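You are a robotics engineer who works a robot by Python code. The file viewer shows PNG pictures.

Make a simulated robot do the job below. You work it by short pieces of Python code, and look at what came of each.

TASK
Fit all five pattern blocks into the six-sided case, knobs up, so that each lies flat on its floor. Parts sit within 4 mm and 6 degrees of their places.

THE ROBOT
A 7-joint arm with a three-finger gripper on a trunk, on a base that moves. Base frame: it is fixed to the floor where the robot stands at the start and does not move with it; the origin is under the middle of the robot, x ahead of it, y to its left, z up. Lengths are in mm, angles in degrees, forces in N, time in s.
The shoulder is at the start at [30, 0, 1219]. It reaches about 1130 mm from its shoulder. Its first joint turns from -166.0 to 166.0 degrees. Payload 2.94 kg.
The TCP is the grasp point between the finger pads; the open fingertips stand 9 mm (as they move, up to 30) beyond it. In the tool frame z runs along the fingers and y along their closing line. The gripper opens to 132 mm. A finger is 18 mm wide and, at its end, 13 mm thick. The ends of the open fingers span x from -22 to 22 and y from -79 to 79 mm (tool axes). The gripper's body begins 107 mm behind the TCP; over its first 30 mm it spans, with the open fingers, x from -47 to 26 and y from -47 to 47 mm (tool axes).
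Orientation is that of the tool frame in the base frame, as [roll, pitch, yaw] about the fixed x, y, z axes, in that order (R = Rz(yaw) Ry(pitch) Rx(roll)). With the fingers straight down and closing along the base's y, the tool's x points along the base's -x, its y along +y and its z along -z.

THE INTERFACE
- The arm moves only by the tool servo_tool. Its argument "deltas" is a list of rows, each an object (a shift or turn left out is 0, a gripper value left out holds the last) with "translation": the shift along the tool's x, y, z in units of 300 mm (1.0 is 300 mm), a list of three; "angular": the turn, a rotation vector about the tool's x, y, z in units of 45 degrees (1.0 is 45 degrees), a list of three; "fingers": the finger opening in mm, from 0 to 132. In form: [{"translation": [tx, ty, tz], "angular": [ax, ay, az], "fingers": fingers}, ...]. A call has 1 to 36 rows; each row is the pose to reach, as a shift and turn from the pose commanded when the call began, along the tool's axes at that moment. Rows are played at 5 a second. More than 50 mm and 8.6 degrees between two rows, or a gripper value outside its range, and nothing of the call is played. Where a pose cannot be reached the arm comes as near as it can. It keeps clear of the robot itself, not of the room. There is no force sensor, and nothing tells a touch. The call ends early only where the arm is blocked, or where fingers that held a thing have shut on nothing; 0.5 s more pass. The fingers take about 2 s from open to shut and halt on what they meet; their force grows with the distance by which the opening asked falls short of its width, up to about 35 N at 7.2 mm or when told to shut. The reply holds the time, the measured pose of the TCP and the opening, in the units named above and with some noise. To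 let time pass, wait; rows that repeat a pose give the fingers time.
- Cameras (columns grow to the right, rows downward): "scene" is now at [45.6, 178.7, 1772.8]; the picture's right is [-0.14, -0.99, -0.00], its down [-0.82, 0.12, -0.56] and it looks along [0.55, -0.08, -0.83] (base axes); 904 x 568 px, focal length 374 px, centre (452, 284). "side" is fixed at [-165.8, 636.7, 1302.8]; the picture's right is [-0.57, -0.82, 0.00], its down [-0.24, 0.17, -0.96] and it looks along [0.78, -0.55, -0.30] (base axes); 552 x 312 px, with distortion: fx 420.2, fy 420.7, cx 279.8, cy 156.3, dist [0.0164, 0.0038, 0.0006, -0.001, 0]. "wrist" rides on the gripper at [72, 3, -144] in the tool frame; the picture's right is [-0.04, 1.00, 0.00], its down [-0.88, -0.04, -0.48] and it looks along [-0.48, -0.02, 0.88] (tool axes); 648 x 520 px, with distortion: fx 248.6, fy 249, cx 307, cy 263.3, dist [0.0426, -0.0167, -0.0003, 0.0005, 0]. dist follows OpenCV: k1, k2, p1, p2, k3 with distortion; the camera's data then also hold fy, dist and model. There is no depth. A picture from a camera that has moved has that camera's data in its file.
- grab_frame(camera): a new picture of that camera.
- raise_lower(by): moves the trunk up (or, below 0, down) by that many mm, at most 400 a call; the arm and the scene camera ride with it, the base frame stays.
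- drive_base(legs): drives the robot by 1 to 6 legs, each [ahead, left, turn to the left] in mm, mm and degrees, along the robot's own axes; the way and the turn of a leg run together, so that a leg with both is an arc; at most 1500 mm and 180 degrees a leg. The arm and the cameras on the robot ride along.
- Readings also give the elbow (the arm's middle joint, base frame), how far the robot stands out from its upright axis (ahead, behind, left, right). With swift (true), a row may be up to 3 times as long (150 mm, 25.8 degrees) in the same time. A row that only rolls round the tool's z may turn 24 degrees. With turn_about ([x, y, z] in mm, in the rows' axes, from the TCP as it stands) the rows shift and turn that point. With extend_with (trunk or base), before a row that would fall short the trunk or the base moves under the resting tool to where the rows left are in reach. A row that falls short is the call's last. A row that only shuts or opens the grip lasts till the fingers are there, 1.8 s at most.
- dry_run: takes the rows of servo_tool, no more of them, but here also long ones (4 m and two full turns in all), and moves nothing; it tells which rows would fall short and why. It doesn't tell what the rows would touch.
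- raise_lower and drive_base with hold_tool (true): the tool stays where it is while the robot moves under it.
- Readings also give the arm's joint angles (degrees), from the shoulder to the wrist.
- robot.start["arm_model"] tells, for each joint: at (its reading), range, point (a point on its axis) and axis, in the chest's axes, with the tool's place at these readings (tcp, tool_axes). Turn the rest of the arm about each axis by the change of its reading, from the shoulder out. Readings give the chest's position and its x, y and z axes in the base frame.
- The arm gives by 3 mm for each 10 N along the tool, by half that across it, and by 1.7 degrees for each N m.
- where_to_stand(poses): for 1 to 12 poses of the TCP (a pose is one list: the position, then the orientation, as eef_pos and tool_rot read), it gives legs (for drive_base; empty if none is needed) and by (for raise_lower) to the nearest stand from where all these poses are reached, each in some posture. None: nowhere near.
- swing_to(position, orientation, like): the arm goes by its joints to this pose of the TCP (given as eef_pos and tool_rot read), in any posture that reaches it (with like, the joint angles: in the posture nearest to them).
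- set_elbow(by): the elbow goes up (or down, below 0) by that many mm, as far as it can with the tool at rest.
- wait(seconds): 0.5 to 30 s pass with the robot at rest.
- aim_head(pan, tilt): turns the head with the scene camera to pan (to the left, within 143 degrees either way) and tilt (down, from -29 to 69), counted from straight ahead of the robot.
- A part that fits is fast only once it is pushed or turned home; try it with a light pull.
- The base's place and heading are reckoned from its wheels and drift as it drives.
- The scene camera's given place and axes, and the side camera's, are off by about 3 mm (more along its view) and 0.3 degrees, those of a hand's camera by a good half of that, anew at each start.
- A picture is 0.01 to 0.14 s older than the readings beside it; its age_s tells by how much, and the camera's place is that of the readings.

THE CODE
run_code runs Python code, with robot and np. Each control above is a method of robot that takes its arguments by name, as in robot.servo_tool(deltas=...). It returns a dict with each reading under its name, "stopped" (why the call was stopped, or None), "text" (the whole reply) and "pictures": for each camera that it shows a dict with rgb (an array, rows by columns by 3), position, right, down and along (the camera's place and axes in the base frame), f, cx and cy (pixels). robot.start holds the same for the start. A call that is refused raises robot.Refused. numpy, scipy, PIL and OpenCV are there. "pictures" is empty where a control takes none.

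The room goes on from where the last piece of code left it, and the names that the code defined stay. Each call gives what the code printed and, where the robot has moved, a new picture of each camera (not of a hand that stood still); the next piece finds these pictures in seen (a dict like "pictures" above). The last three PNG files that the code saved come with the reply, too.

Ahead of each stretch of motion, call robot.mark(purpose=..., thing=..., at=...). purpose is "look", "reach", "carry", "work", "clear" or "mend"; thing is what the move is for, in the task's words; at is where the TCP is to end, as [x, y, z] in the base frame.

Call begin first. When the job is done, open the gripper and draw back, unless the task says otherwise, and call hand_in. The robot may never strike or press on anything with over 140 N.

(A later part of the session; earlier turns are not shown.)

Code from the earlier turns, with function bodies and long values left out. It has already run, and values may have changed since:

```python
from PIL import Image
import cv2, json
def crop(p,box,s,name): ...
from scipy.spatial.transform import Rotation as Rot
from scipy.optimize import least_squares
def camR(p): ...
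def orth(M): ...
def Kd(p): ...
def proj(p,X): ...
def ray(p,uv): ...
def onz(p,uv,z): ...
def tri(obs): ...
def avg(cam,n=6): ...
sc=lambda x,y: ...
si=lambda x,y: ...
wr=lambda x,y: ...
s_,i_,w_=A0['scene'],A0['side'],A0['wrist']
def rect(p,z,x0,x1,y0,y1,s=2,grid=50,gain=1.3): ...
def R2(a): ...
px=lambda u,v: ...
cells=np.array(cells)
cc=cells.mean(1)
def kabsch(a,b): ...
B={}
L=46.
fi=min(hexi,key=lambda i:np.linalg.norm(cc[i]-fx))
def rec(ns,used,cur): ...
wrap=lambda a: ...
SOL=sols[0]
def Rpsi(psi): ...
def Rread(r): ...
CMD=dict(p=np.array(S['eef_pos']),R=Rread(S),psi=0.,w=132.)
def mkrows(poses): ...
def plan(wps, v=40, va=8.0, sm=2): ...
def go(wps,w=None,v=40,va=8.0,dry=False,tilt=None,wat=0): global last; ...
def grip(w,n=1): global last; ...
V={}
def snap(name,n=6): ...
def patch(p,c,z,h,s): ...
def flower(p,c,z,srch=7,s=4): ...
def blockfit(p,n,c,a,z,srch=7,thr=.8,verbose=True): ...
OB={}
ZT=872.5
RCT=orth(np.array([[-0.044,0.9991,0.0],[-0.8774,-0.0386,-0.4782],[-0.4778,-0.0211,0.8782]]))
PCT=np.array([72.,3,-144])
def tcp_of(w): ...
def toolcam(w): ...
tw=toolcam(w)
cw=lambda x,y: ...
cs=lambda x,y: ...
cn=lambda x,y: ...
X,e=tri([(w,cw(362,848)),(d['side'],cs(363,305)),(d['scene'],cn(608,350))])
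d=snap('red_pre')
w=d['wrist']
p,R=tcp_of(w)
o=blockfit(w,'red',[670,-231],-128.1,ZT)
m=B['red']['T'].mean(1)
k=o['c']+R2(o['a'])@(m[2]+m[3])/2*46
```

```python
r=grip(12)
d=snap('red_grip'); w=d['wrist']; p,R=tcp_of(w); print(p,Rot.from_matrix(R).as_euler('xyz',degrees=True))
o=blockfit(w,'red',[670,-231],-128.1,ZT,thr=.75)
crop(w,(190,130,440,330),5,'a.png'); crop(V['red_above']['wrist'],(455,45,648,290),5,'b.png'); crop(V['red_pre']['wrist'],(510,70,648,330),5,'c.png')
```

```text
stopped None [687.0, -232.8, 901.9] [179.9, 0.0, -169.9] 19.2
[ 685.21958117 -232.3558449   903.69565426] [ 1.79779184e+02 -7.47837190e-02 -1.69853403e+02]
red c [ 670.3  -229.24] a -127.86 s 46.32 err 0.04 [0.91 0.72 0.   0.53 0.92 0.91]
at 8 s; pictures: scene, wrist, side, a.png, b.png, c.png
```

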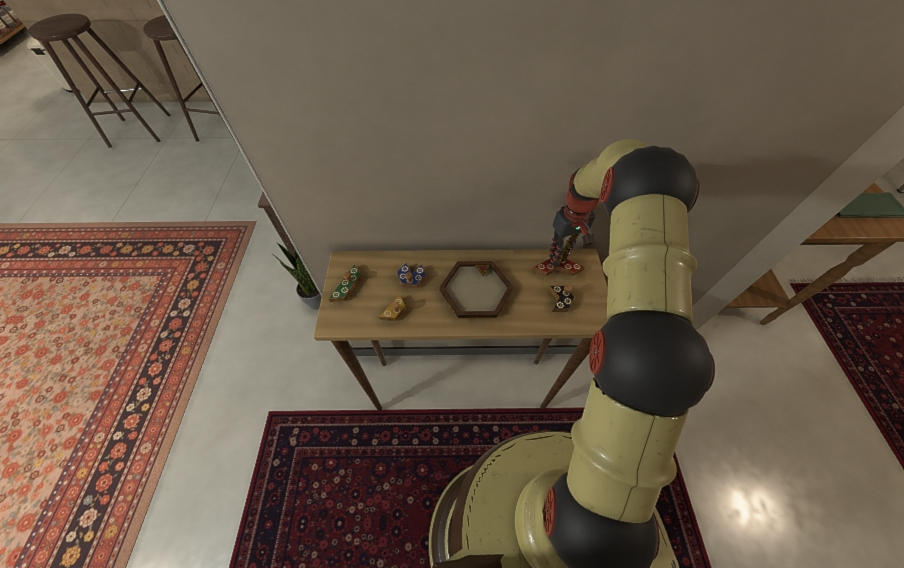

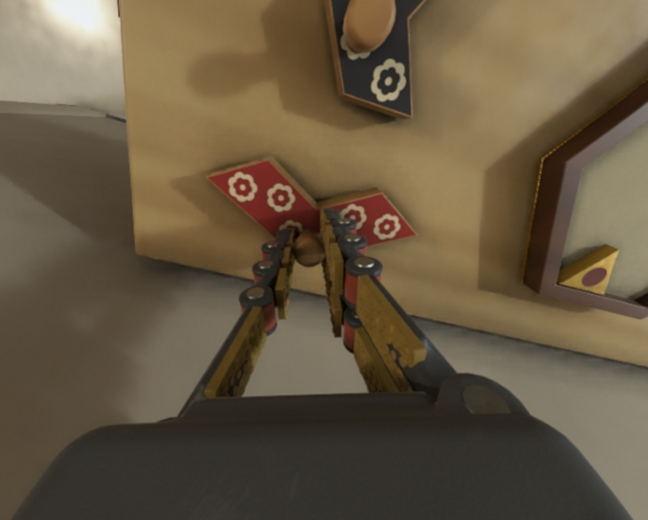

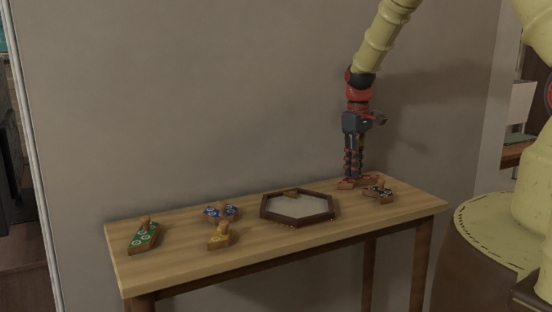

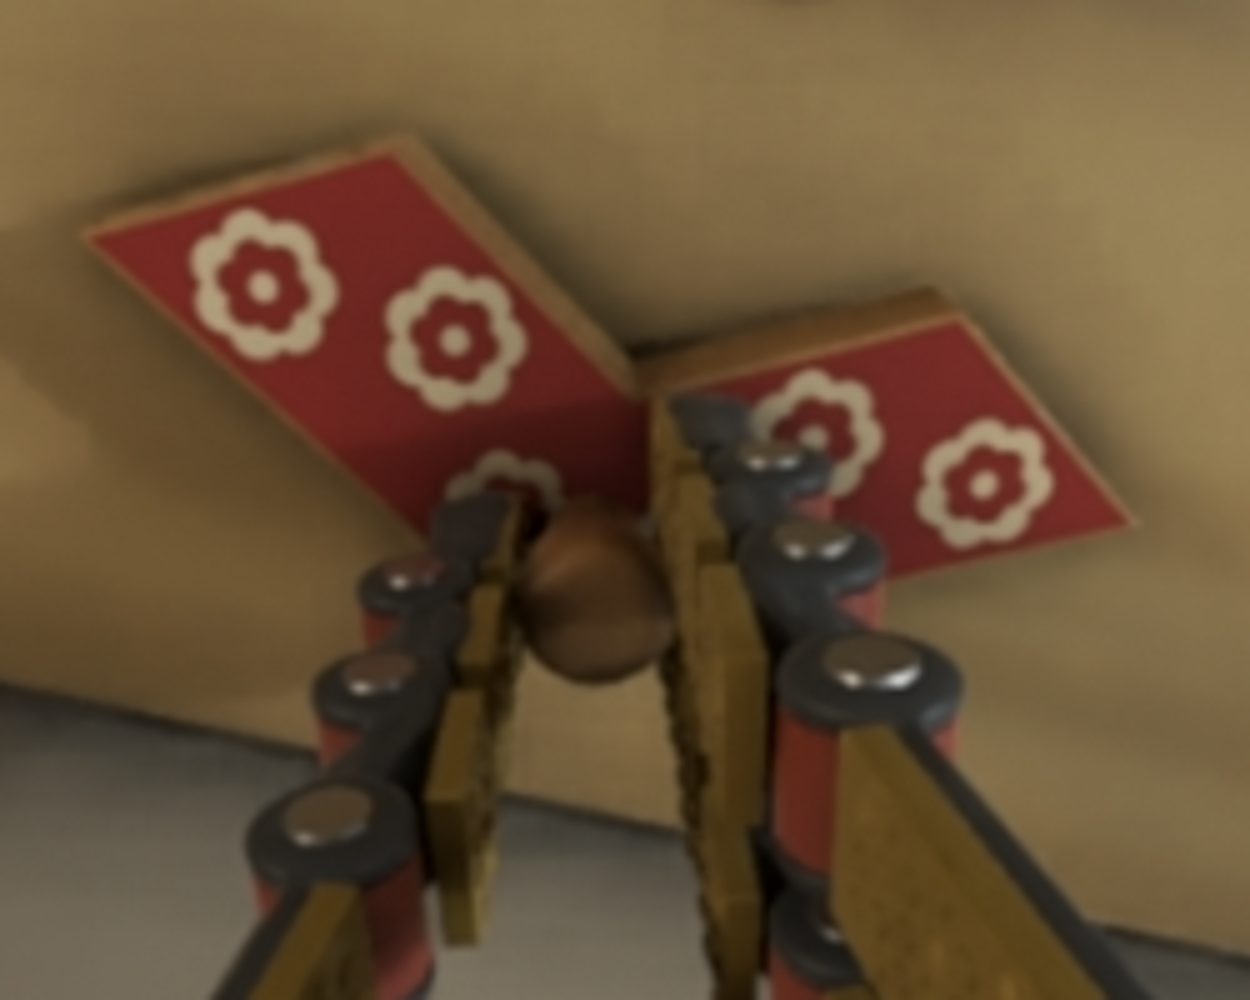

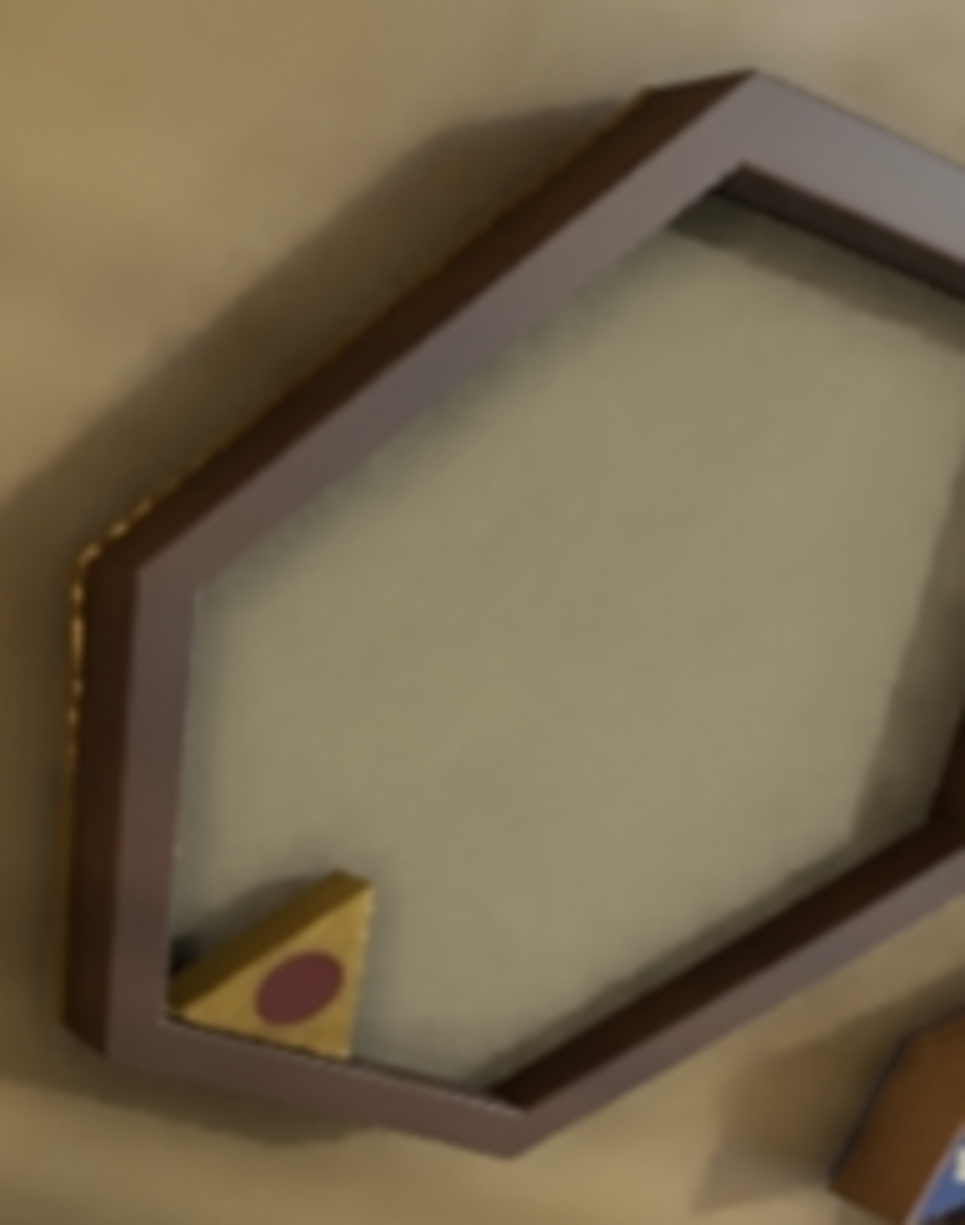

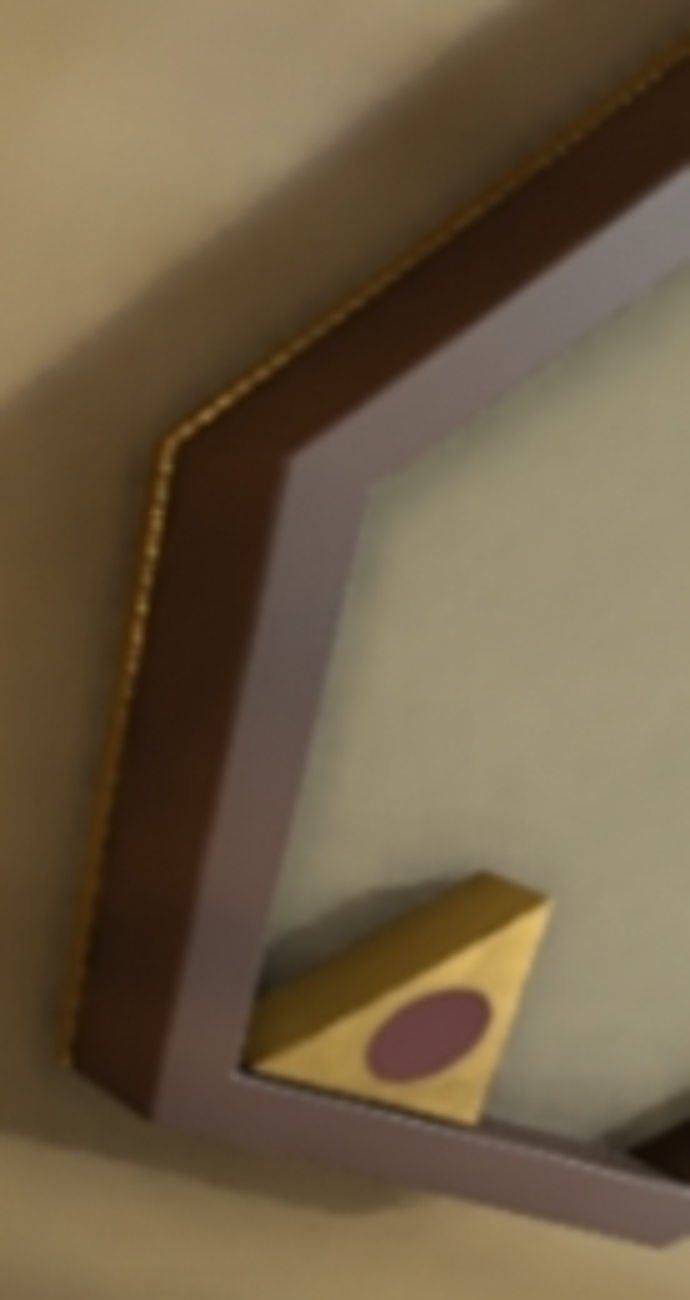

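```python
cb=lambda x,y:np.array([455+x/5-.5,45+y/5-.5]); c2=lambda x,y:np.array([510+x/5-.5,70+y/5-.5])
wa,wb=V['red_above']['wrist'],V['red_pre']['wrist']
# vertex k at CA+60k ; kind 0 inner top,1 outer top,2 inner floor,3 outer bottom
obs=[(wa,cb(168,1018),5,0),(wa,cb(200,592),4,0),(wa,cb(745,160),3,0),(wa,cb(528,1108),0,0),
(wa,cb(105,1060),5,1),(wa,cb(137,572),4,1),(wa,cb(757,68),3,1),(wa,cb(515,1162),0,1),
(wa,cb(708,195),3,2),(wa,cb(928,822),1,2),(wa,cb(62,1022),5,3),(wa,cb(648,90),3,3),
(wb,c2(237,1075),5,0),(wb,c2(370,487),4,0),(wb,c2(152,1120),5,1),(wb,c2(288,458),4,1),(wb,c2(665,1250),0,1),(wb,c2(75,1065),5,3),(wb,c2(177,446),4,3)]
def hv(q,k,kind):
    r=q[3] if kind in(0,2) else q[4]; z=[q[5],q[5],q[6],q[7]][kind]; a=np.radians(q[2]+60*k)
    return np.array([q[0]+r*np.cos(a),q[1]+r*np.sin(a),z])
f=least_squares(lambda q:np.concatenate([proj(p,hv(q,k,kd))-uv for p,uv,k,kd in obs]),[627,27,24,94,106,873,858,852])
print(f.x,np.round(f.fun,1)); CASE=f.x.copy()
print(tri([(wa,cb(377,886)),(wb,c2(552,900))]),tri([(wa,cb(338,869)),(wb,c2(487,871))]),tri([(wa,cb(300,987)),(wb,c2(428,1035))]))
print(CASE[:2]+cells[fi]@R2(CASE[2]).T*46, CASE[:2]+R2(CASE[2])@cc[fi]*46)
def outline(n):
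    E={}
    for T in B[n]['T']:
        if np.linalg.det(np.array([T[1]-T[0],T[2]-T[0]]))<0: T=T[::-1]
        for i in range(3):
            a,b=tuple(np.round(T[i],4)+0.),tuple(np.round(T[(i+1)%3],4)+0.)
            if (b,a) in E: del E[(b,a)]
            else: E[(a,b)]=1
    nx={a:b for a,b in E}; s=next(iter(nx)); o=[s]
    while nx[o[-1]]!=s: o.append(nx[o[-1]])
    o=np.array(o); k=[i for i in range(len(o)) if abs(np.linalg.det(np.array([o[i]-o[i-1],o[(i+1)%len(o)]-o[i]])))>.1]
    return o[k]*L
def inset(o,g):
    out=[]
    for i in range(len(o)):
        a=o[i]-o[i-1]; b=o[(i+1)%len(o)]-o[i]; na=np.array([-a[1],a[0]])/np.linalg.norm(a); nb=np.array([-b[1],b[0]])/np.linalg.norm(b)
        out.append(o[i]+g*(na+nb)/(1+na@nb))
    return np.array(out)
for n in B: B[n]['o']=outline(n)
def drawpoly(im,W,x1,y1,s,col):
    cv2.polylines(im,[np.int32(np.round(np.c_[(y1-W[:,1])*s,(x1-W[:,0])*s]*16))],True,col,1,cv2.LINE_AA,4)
im=rect(w,ZT,620,720,-320,-140,8,gain=1.5); drawpoly(im,o['c']+B['red']['o']@R2(o['a']).T*o['s']/46,720,-140,8,(0,255,0)); Image.fromarray(im).save('a.png')
```

```text
[625.92559506  25.75199513  22.75385091  91.29576872 104.91094064
 876.58930073 868.60893961 859.12331025] [-0.4  0.4  0.6  0.4 -1.4  2.2 -0.6  0.9  0.5 -0.2  0.2  0.6 -0.1  1.
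 -0.4 -0.1 -3.1 -3.6  2.6  0.7  0.3  0.8  1.8  0.4  0.3 -0.7  1.9 -0.
 -0.3  0.2  0.2 -0.1 -0.2 -0.6 -1.3 -0.4 -0.6 -0.9]
(array([664.13642694,  -1.19182181, 876.30414057]), [array([-0.2,  0.3]), array([ 0.3, -0.4])]) (array([663.21117522,  -4.38226092, 868.96799427]), [array([-0.1,  0.2]), array([ 0.2, -0.3])]) (array([687.23295086,  -6.643927  , 878.25557377]), [array([-0.3,  0.3]), array([ 0.4, -0.4])])
[[699.16152191 -29.93012963]
 [704.96360749  15.70248813]
 [662.54355849  -2.08906725]] [688.88956263  -5.43890292]
at 8 s; pictures: a.png
```

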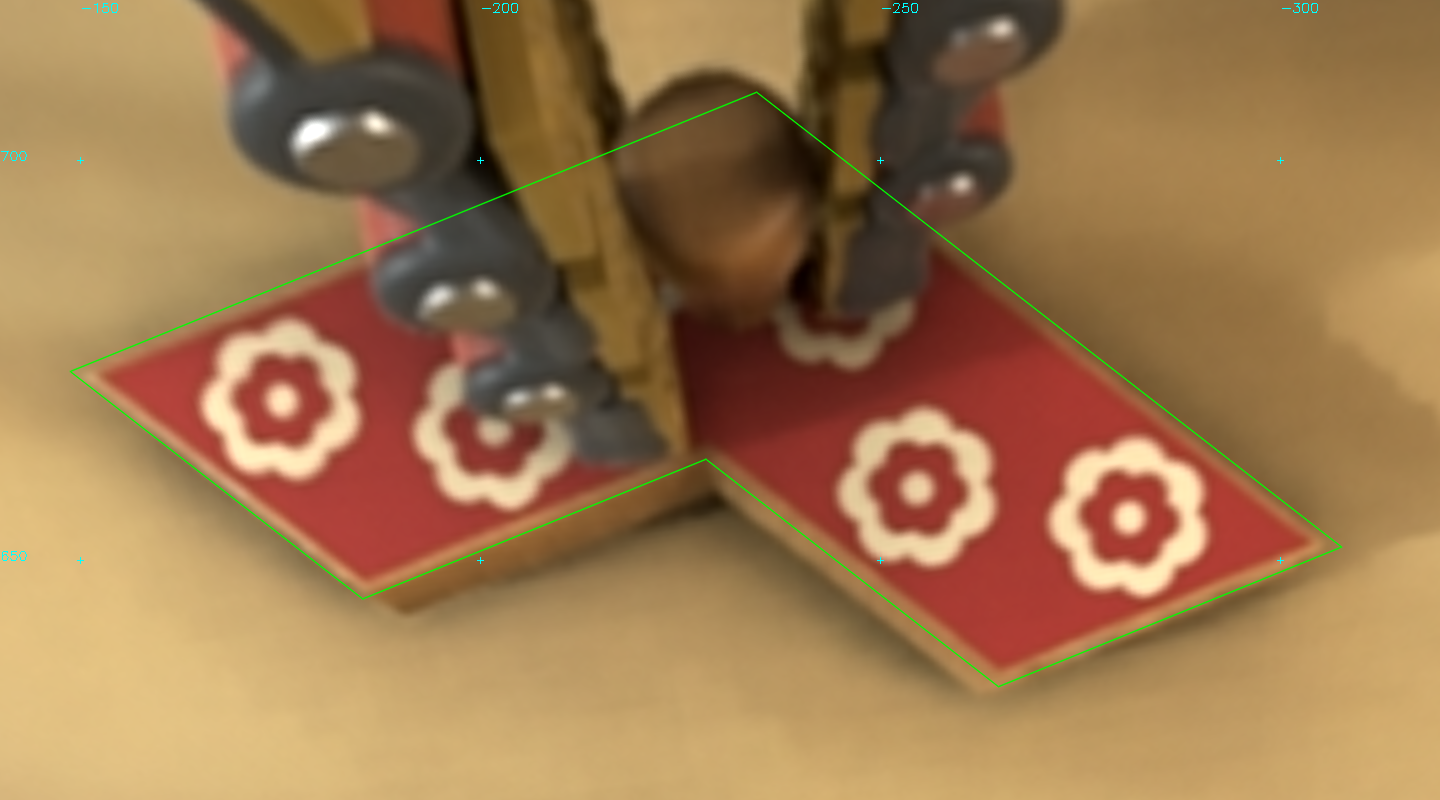

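```python
CC=np.array([626.,27.]); CA=23.2
def target(n): k,t=SOL[n]; return CC+R2(CA)@t*L, wrap(CA+60*k)
def cmd_for(n,c,a):
    tc,ta=target(n); da=wrap(ta-a)
    if n=='blue' and da>90: da-=360
    return tc+R2(da)@(CMD['p'][:2]-c), CMD['psi']+da
xy,psi=cmd_for('red',o['c'],o['a']); print(xy,psi)
wp=[[*CMD['p'][:2],962,CMD['psi']],[*xy,962,psi],[*xy,938,psi]]
go(wp,dry=True,v=30)
robot.mark(purpose='carry',thing='red pattern block',at=[*map(float,xy),912])
r=go(wp,v=30)
d=snap('red_hover'); w=d['wrist']; p,R=tcp_of(w); print(p,Rot.from_matrix(R).as_euler('xyz',degrees=True))
crop(w,(150,100,470,400),4,'a.png'); crop(d['side'],(250,150,350,235),12,'b.png')
```

```text
[615.98058432 -42.06193448] -78.93683671888903
15 every row is in reach
15 rows; cmd [616.  -42.1 938.  -78.9] stopped None
t: 11.6
eef_pos: [615.9, -40.4, 935.3]
tool_rot: [179.8, 0.0, 101.3]
width: 19.2
joint angles: [4.1, 22.8, 35.5, 84.8, 0.2, 36.5, 74.5]
elbow: [329.0, -23.2, 1506.3]
joints allow a turn about the tool's z of: [90.0, -240.0]
trunk travel left (down, up): [-283.0, 257.0]
robot x, y, heading: [-1.0, 0.4, -0.0]
stands out: [670.0, 270.0, 274.0, 270.0]
chest position: [6.9, 1.2, 1223.9]
chest axes: [[1.0, 0.0, -0.0055], [0.0, 1.0, -0.0006], [0.0055, 0.0006, 1.0]]
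head pan, tilt: [-8.1, 55.9]
[614.32376568 -40.13074557 935.3599714 ] [179.78705204  -0.18351548 101.31873851]
at 12 s; pictures: scene, wrist, side, a.png, b.png
```

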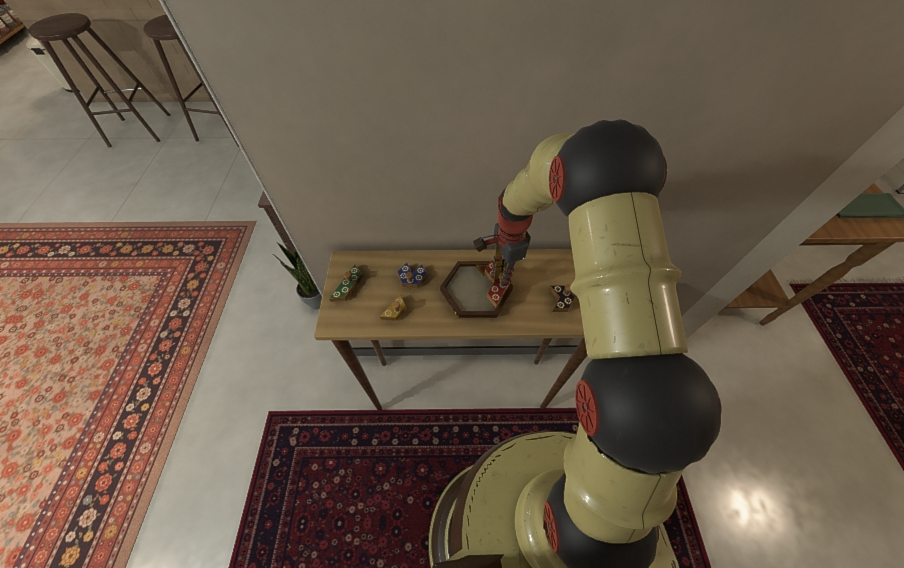

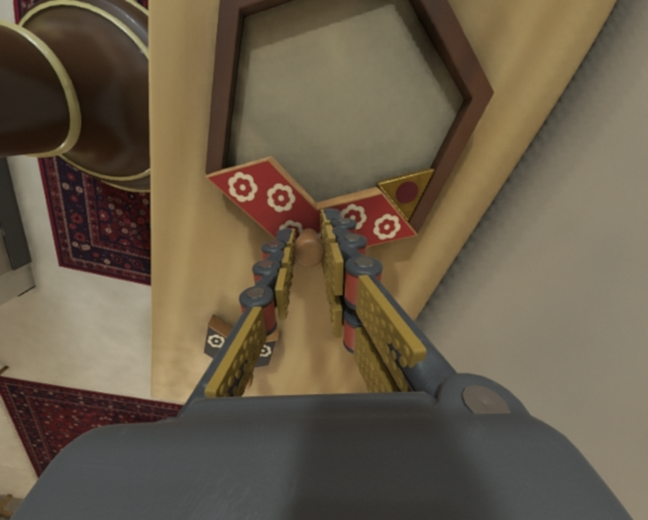

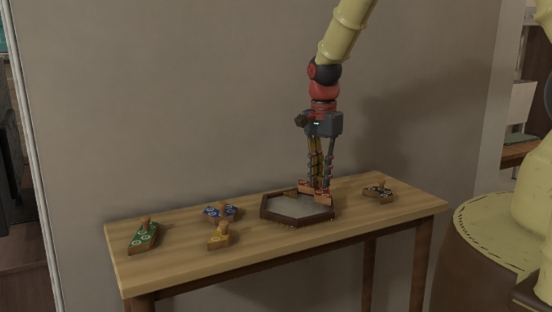

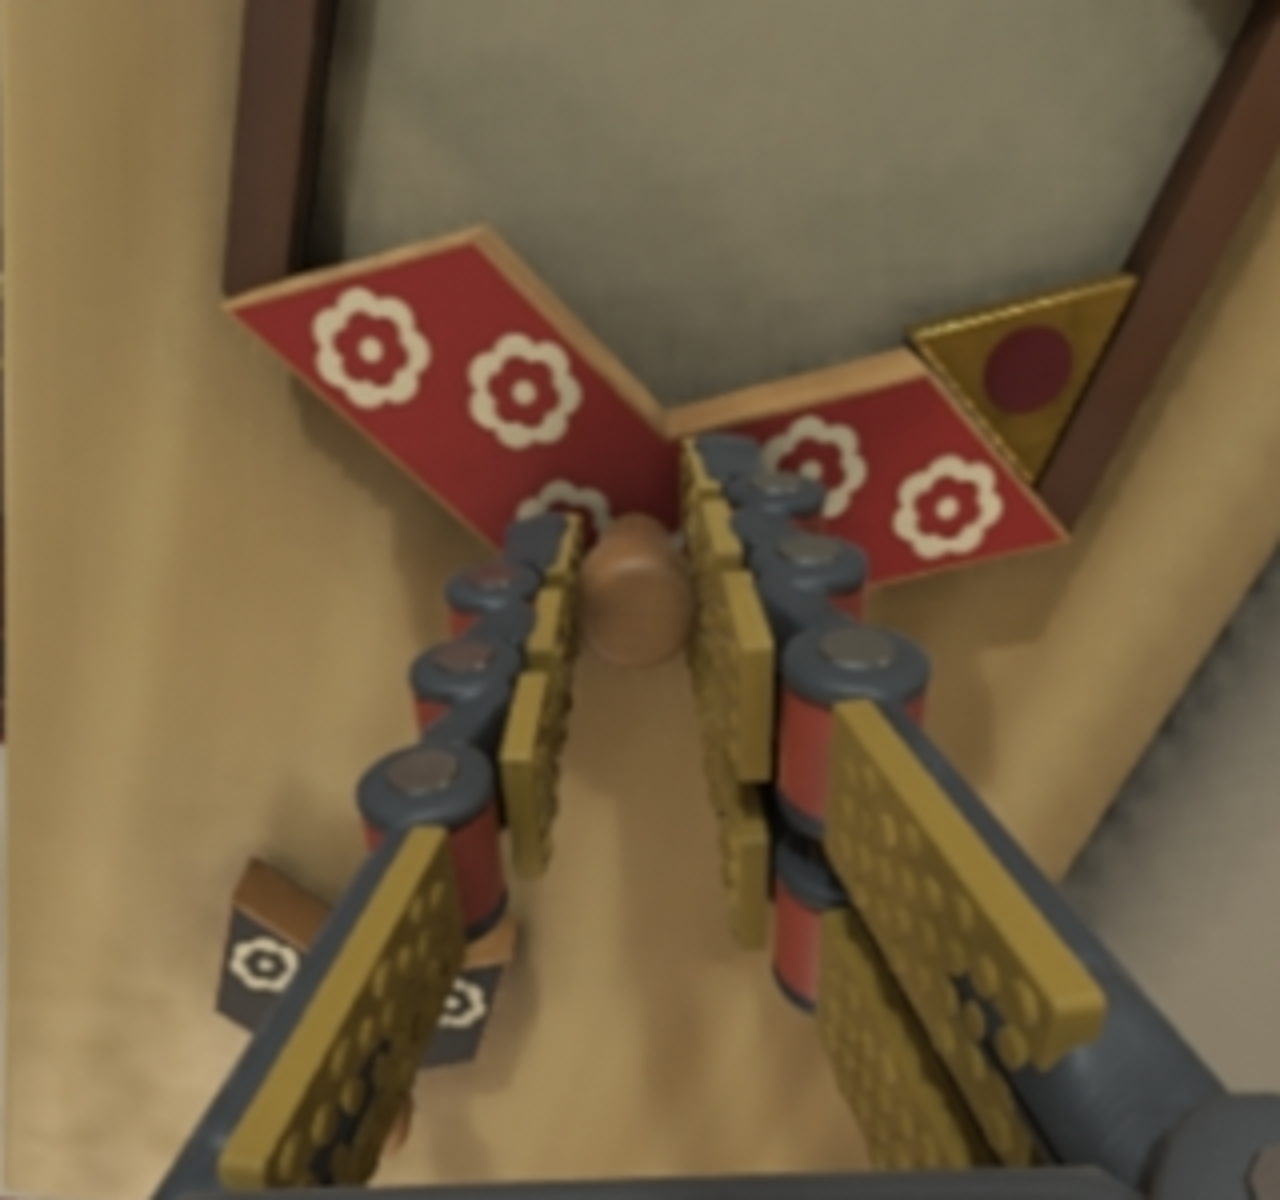

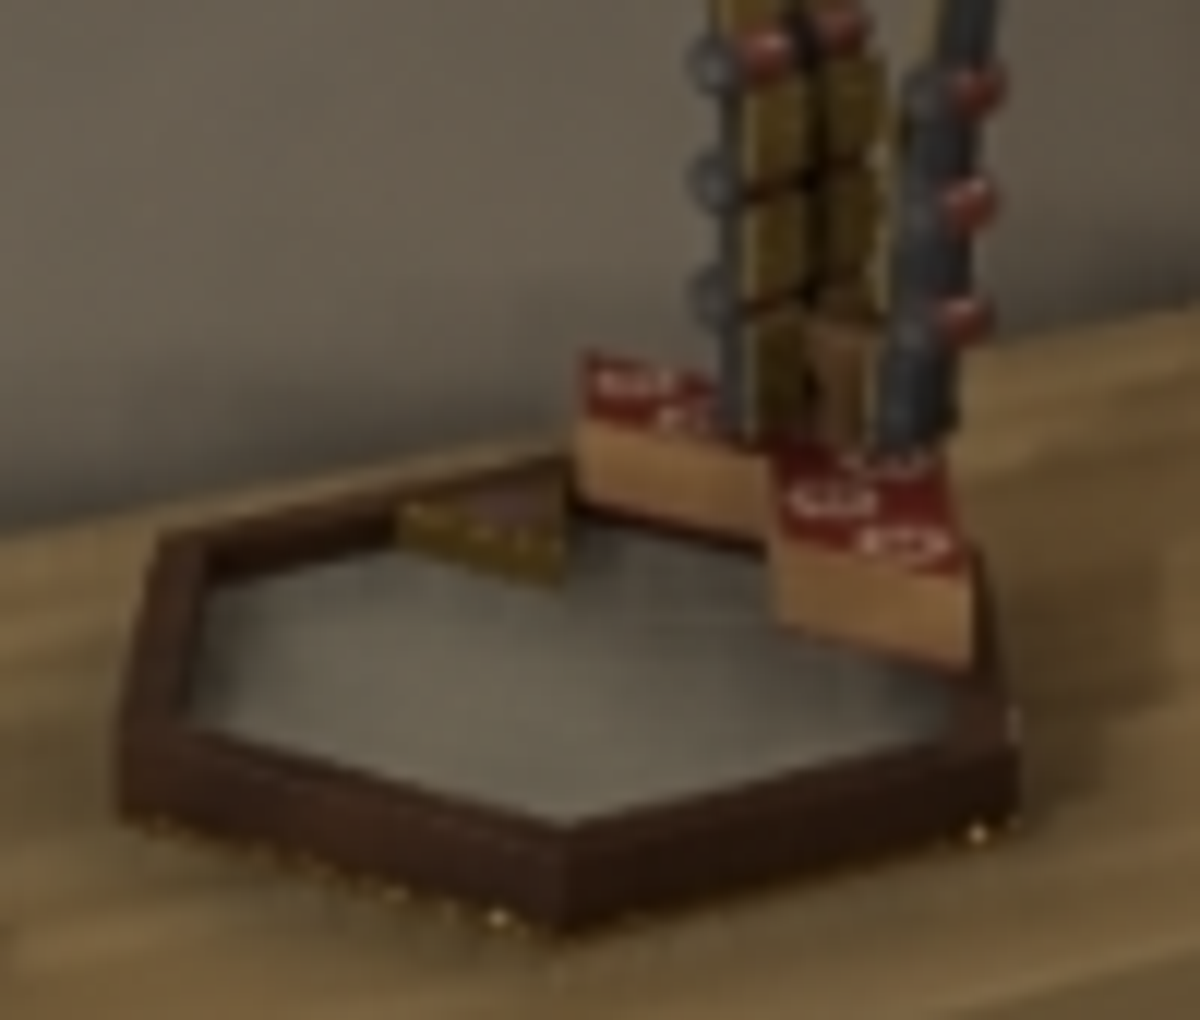

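```python
def cropg(p,box,s,gain=1.5):
    x0,y0,x1,y1=box
    im=cv2.resize(p['rgb'][y0:y1,x0:x1].astype(np.float32),None,fx=s,fy=s,interpolation=cv2.INTER_CUBIC)
    return np.clip(255*(np.clip(im,0,255)*gain/255)**.8,0,255).astype(np.uint8)
Image.fromarray(cropg(w,(190,0,510,260),5)).save('a.png')
im=rect(w,873,510,740,-90,140,5,gain=1.8); Image.fromarray(im).save('b.png')
o=blockfit(w,'red',target('red')[0],target('red')[1],ZT+31.7,thr=.75)
```

```text
red c [617.11 -25.13] a 143.30 s 46.30 err 0.06 [0.92 0.71 0.   0.52 0.91 0.92]
at 12 s; pictures: a.png, b.png
```

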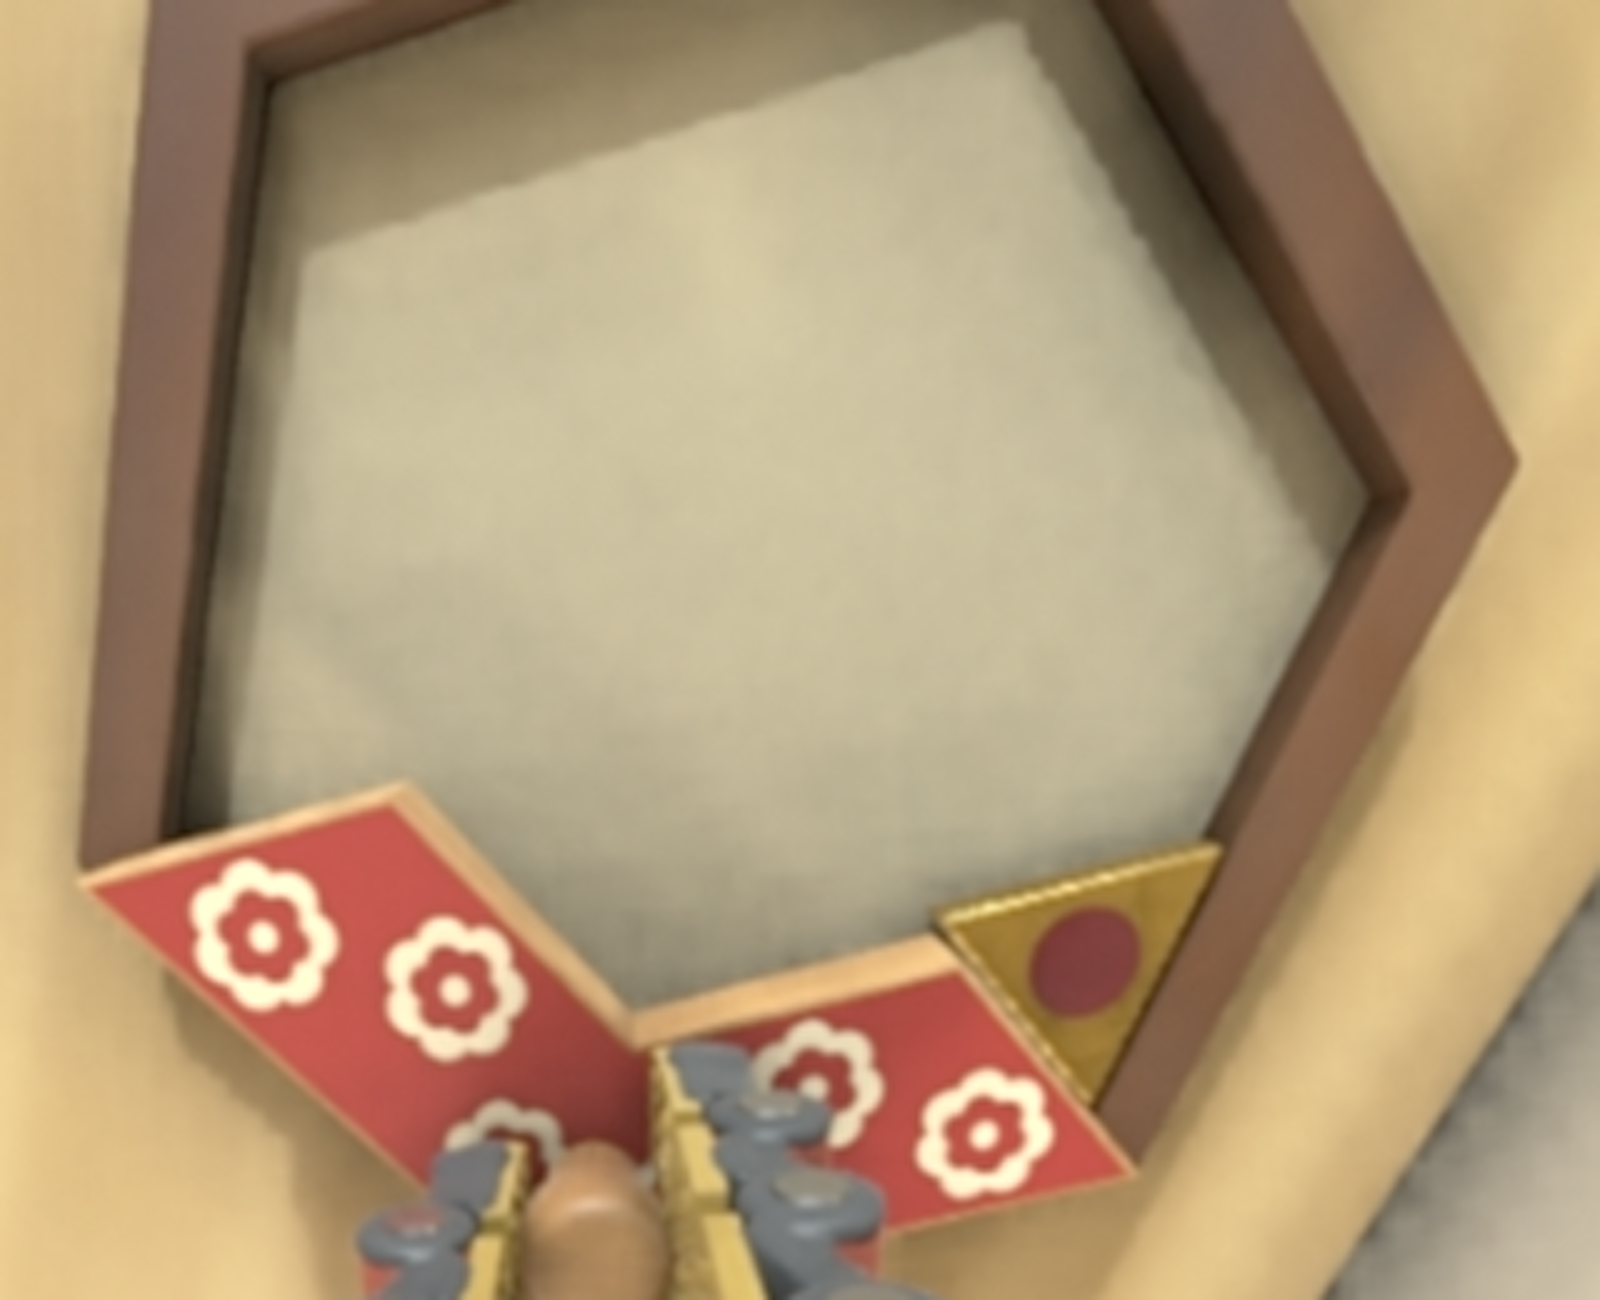

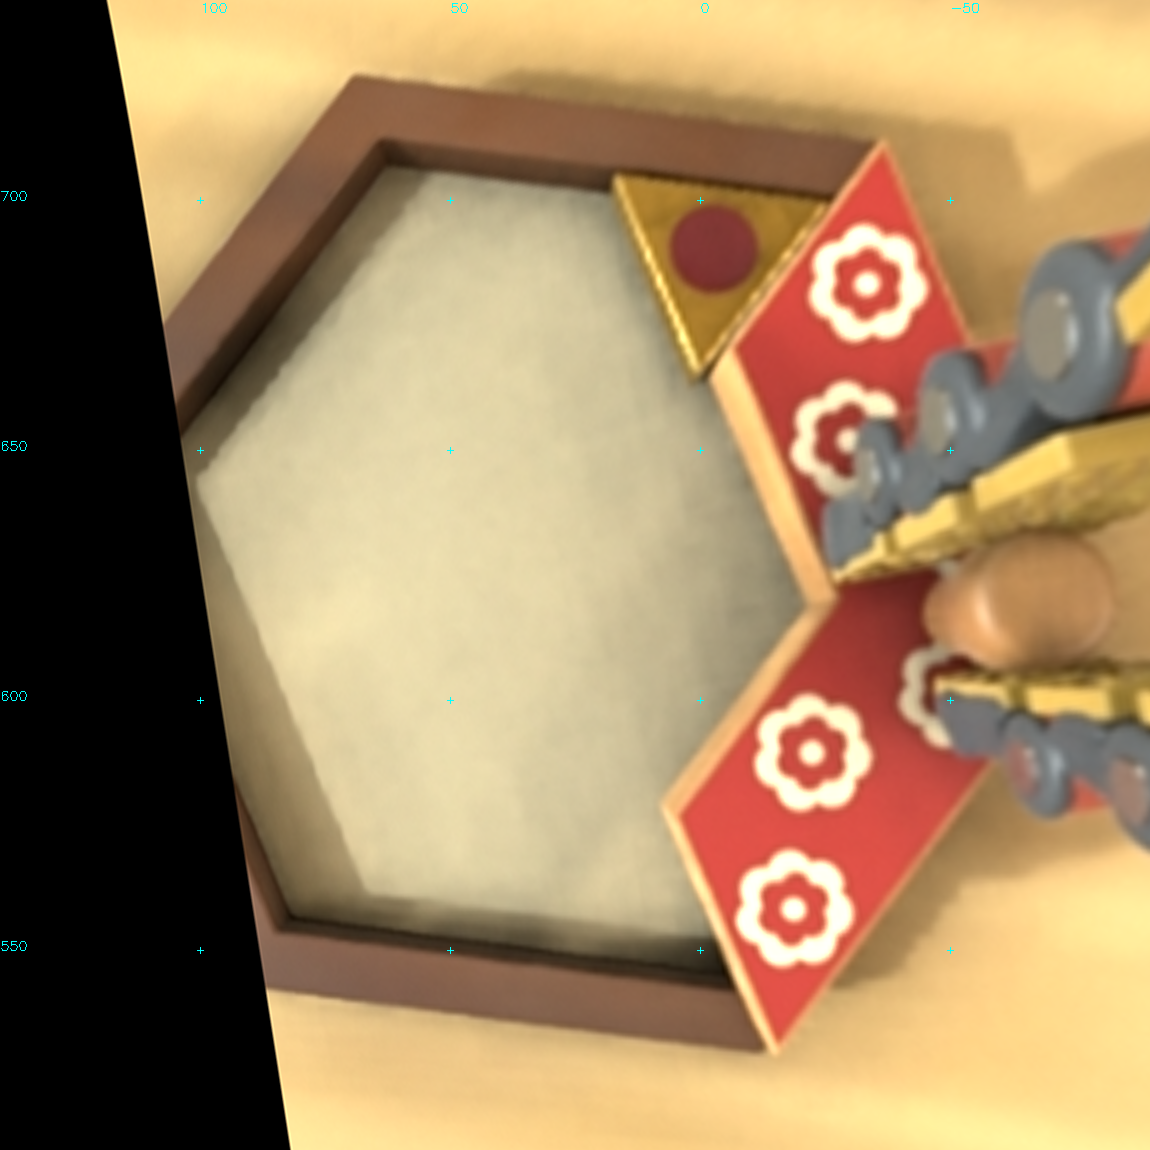

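```python
from scipy.ndimage import map_coordinates, gaussian_filter1d
G=dict(cx=626.5,cy=27.,ca=23.1,rin=92.3,rout=106.3,zr=873.,zf=859.,L=46.,zt=872.5,rc=8.7,zc=873.,th=20.,g=.4)
EX=np.zeros(6); DV={}
def camfix(w,ex,dv=np.zeros(6)):
    p,R=tcp_of(w)
    R2_=Rot.from_rotvec(np.radians(dv[3:])).as_matrix()@R; p=p+dv[:3]
    q=dict(w); q['position']=p+R2_@(PCT+ex[:3])
    C=RCT@Rot.from_rotvec(np.radians(ex[3:])).as_matrix().T@R2_.T
    q['right'],q['down'],q['along']=C; q['tcp']=p; q['Rt']=R2_; return q
def casept(g,kind,k,t):
    t=np.asarray(t,float)
    if kind=='circ':
        c=np.array([g['cx'],g['cy']])+R2(g['ca'])@cc[fi]*g['L']
        return np.c_[c[0]+g['rc']*np.cos(2*np.pi*t),c[1]+g['rc']*np.sin(2*np.pi*t),np.full(len(t),g['zc'])]
    r=g['rout'] if kind=='out' else g['rin']; z=g['zf'] if kind=='fl' else g['zr']
    a=np.radians(g['ca']+60*k); b=a+np.pi/3
    A=np.array([g['cx']+r*np.cos(a),g['cy']+r*np.sin(a),z]); Bb=np.array([g['cx']+r*np.cos(b),g['cy']+r*np.sin(b),z])
    return A+(Bb-A)*t[:,None]
def edge_meas(q,fn,ts,rng=2.5,ming=2.0):
    u=proj(q,fn(ts)); tg=proj(q,fn(ts+1e-3))-u; tg/=np.linalg.norm(tg,axis=1)[:,None]; nn=np.c_[-tg[:,1],tg[:,0]]
    s=np.arange(-rng-1,rng+1.01,.125); out=[]
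    H,W=q['rgb'].shape[:2]; img=q['rgb'].astype(np.float32)
    for i in range(len(ts)):
        if not(4<u[i,0]<W-5 and 4<u[i,1]<H-5): continue
        pts=(u[i]+s[None,:,None]*nn[i]+np.array([-1.,0,1])[:,None,None]*tg[i]).astype(np.float32)
        pr=cv2.remap(img,pts[...,0],pts[...,1],cv2.INTER_CUBIC).mean(0)
        gr=np.linalg.norm(gaussian_filter1d(pr,4,axis=0,order=1,mode='nearest'),axis=1)*8
        j=np.argmax(gr[8:-8])+8
        if j in(8,len(s)-9) or gr[j]<ming: continue
        dj=.5*(gr[j-1]-gr[j+1])/(gr[j-1]-2*gr[j]+gr[j+1])
        out.append((ts[i],*(u[i]+(s[j]+dj/8)*nn[i]),*nn[i]))
    return np.array(out)
ED={'red_hover':[('out',0,.05,.6),('in',0,.05,.65),('fl',0,.05,.7),('out',5,.1,.95),('in',5,.55,.95),('fl',5,.55,.95),('out',2,.08,.9),('in',2,.05,.9),('fl',2,.05,.85),('fl',1,.78,.97),('in',1,.82,.97),('circ',0,0,.93)],
'red_above':[('in',3,.15,.95),('in',4,.05,.7),('out',3,.05,.95),('out',4,.05,.95),('out',5,.05,.95),('out',0,.05,.9),('in',0,.05,.85),('fl',0,.1,.9),('in',2,.5,.95),('out',2,.55,.95),('fl',2,.45,.8),('circ',0,0,.93)],
'red_pre':[('in',3,.6,.95),('in',4,.05,.7),('out',3,.55,.95),('out',4,.05,.95),('out',5,.05,.95),('circ',0,0,.93)]}
FO={} # (view,block instance)->flower obs
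BP={'red0':np.array([670,-231,-128.1]),'black0':np.array([557.5,-208.3,-158.2])}
def addfl(vn,inst,z=None,thr=.85):
    n=inst[:-1]; q=camfix(V[vn]['wrist'],EX,DV.get(vn,np.zeros(6)))
    o=blockfit(q,n,BP[inst][:2],BP[inst][2],zinst(G,inst),srch=5,thr=thr)
    if o: FO[vn,inst]=o
def zinst(g,inst): return g['zt'] if inst[-1]=='0' else g['zf']+g['th']
for vn in('start','red_above','red_pre'):
    for inst in BP: addfl(vn,inst)
addfl('red_hover','black0',thr=.6)
def bundle(rng=2.5,verbose=True):
    global EX
    vs=sorted(set(ED)|{k[0] for k in FO})
    for vn in vs: DV.setdefault(vn,np.zeros(6))
    M=[]
    for vn in ED:
        q=camfix(V[vn]['wrist'],EX,DV[vn])
        for kind,k,a,b in ED[vn]:
            m=edge_meas(q,lambda t:casept(G,kind,k,t),np.linspace(a,b,max(3,int(14*(b-a)))),rng)
            if len(m): M.append((vn,kind,k,m))
    gk=list(G); bk=list(BP)
    x0=np.r_[[G[k] for k in gk],EX,np.concatenate([DV[v] for v in vs]),np.concatenate([BP[b] for b in bk])]
    def un(x):
        g=dict(zip(gk,x)); i=len(gk); ex=x[i:i+6]; i+=6
        dv={v:x[i+6*j:i+6*j+6] for j,v in enumerate(vs)}; i+=6*len(vs)
        return g,ex,dv,{b:x[i+3*j:i+3*j+3] for j,b in enumerate(bk)}
    def res(x,parts=False):
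        g,ex,dv,bp=un(x); Q={v:camfix(V[v]['wrist'],ex,dv[v]) for v in vs}; r=[]
        for vn,kind,k,m in M: r.append(np.sum((proj(Q[vn],casept(g,kind,k,m[:,0]))-m[:,1:3])*m[:,3:5],1)/.4)
        for (vn,inst),o in FO.items():
            mm=B[inst[:-1]]['T'].mean(1)[o['ok']]; X=bp[inst][:2]+mm@R2(bp[inst][2]).T*g['L']
            r.append((proj(Q[vn],np.c_[X,np.full(len(X),zinst(g,inst))])-o['uv']).ravel()/.1)
        if parts: return r
        r.append(ex/np.r_[[1.5]*3,[.2]*3])
        for v in vs: r.append(dv[v]/np.r_[[.5]*3,[.08]*3])
        r.append([(g['th']-20)/1,(g['g']-.4)/1])
        return np.concatenate(r)
    f=least_squares(res,x0,loss='soft_l1',x_scale='jac',max_nfev=25)
    g,EX,dv,bp=un(f.x); G.update(g); DV.update(dv); BP.update(bp)
    if verbose:
        sd=np.sqrt(np.diag(np.linalg.pinv(f.jac.T@f.jac)))
        print({k:(round(float(G[k]),2),round(float(sd[i]),2)) for i,k in enumerate(gk)}); print('EX',np.round(EX,2))
        for v in vs: print(v,np.round(DV[v],2))
        print({b:np.round(BP[b],2) for b in BP})
        rr=res(f.x,True)
        print([(vn,kind,k,round(float(np.median(r_))*.4,2)) for (vn,kind,k,m),r_ in zip(M,rr) if abs(np.median(r_))>.5])
        print([(k,round(float(np.abs(r_).max())*.1,2)) for k,r_ in zip(FO,rr[len(M):])])
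bundle(2.5,False); bundle(2,False); bundle(1.5)
def overlay(vn,box,s,extra=()):
    q=camfix(V[vn]['wrist'],EX,DV.get(vn,np.zeros(6))); im=cropg(q,box,s)
    def ln(X,col):
        u=(proj(q,X)+.5-np.array(box[:2]))*s-.5
        for a in u[::2]: cv2.circle(im,(int(a[0]*16),int(a[1]*16)),14,col,-1,cv2.LINE_AA,4)
    t=np.linspace(0,1,40)
    for k in range(6):
        for kind,col in(('in',(0,255,0)),('out',(0,255,255)),('fl',(255,0,255))): ln(casept(G,kind,k,t),col)
    ln(casept(G,'circ',0,t),(0,255,0))
    for X,col in extra:
        for i in range(len(X)): ln(X[i-1]+(X[i]-X[i-1])*t[:,None],col)
    return im
Image.fromarray(overlay('red_hover',(190,0,510,260),5)).save('a.png'); Image.fromarray(overlay('red_above',(455,45,648,290),5)).save('b.png')
```

```text
red c [ 669.36 -231.87] a -128.28 s 46.16 err 0.08 [0.89 0.95 0.58 0.68 0.92 0.91]
black c [ 556.9 -209. ] a -158.06 s 45.77 err 0.00 [0.84 0.63 0.94 0.93]
red c [ 669.98 -230.95] a -128.11 s 46.19 err 0.01 [0.72 0.93 0.75 0.77 0.94 0.93]
black c [ 557.51 -208.23] a -158.19 s 46.12 err 0.05 [0.92 0.   0.91 0.92]
red c [ 670.76 -230.28] a -128.15 s 46.26 err 0.00 [0.77 0.35 0.43 0.51 0.91 0.91]
black few [0.89 0.36 0.07 0.  ]
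black few [0.46 0.25 0.13 0.92]
{'cx': (625.74, 0.71), 'cy': (28.94, 0.72), 'ca': (22.79, 0.17), 'rin': (93.8, 0.32), 'rout': (107.21, 0.36), 'zr': (872.33, 1.85), 'zf': (855.08, 1.89), 'L': (46.24, 0.13), 'zt': (871.78, 1.76), 'rc': (8.85, 0.07), 'zc': (873.08, 1.85), 'th': (20.0, 1.0), 'g': (0.4, 1.0)}
EX [ 1.1  -2.07  0.   -0.09 -0.11 -0.06]
red_above [ 0.09  0.04  0.01  0.04 -0.12 -0.02]
red_hover [-0.07  0.11  1.06  0.11 -0.04 -0.01]
red_pre [-0.15 -0.36 -0.86 -0.05 -0.02  0.03]
start [ 0.13  0.16 -0.03  0.    0.    0.02]
{'red0': array([ 670.2 , -232.52, -128.14]), 'black0': array([ 557.44, -209.8 , -158.13])}
[('red_hover', 'out', 0, -0.26), ('red_hover', 'in', 0, 0.34), ('red_hover', 'out', 5, -0.36), ('red_hover', 'in', 5, 0.45), ('red_hover', 'fl', 5, 0.47), ('red_hover', 'in', 2, 0.35), ('red_hover', 'fl', 2, -0.47), ('red_above', 'in', 4, -0.52), ('red_above', 'out', 4, 0.21), ('red_above', 'out', 5, -0.2), ('red_above', 'fl', 2, -1.22), ('red_pre', 'in', 3, 0.68), ('red_pre', 'out', 4, 0.75)]
[(('start', 'red0'), 0.09), (('start', 'black0'), 0.07), (('red_above', 'red0'), 0.12), (('red_above', 'black0'), 0.1), (('red_pre', 'red0'), 0.02)]
at 12 s; pictures: a.png, b.png
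```

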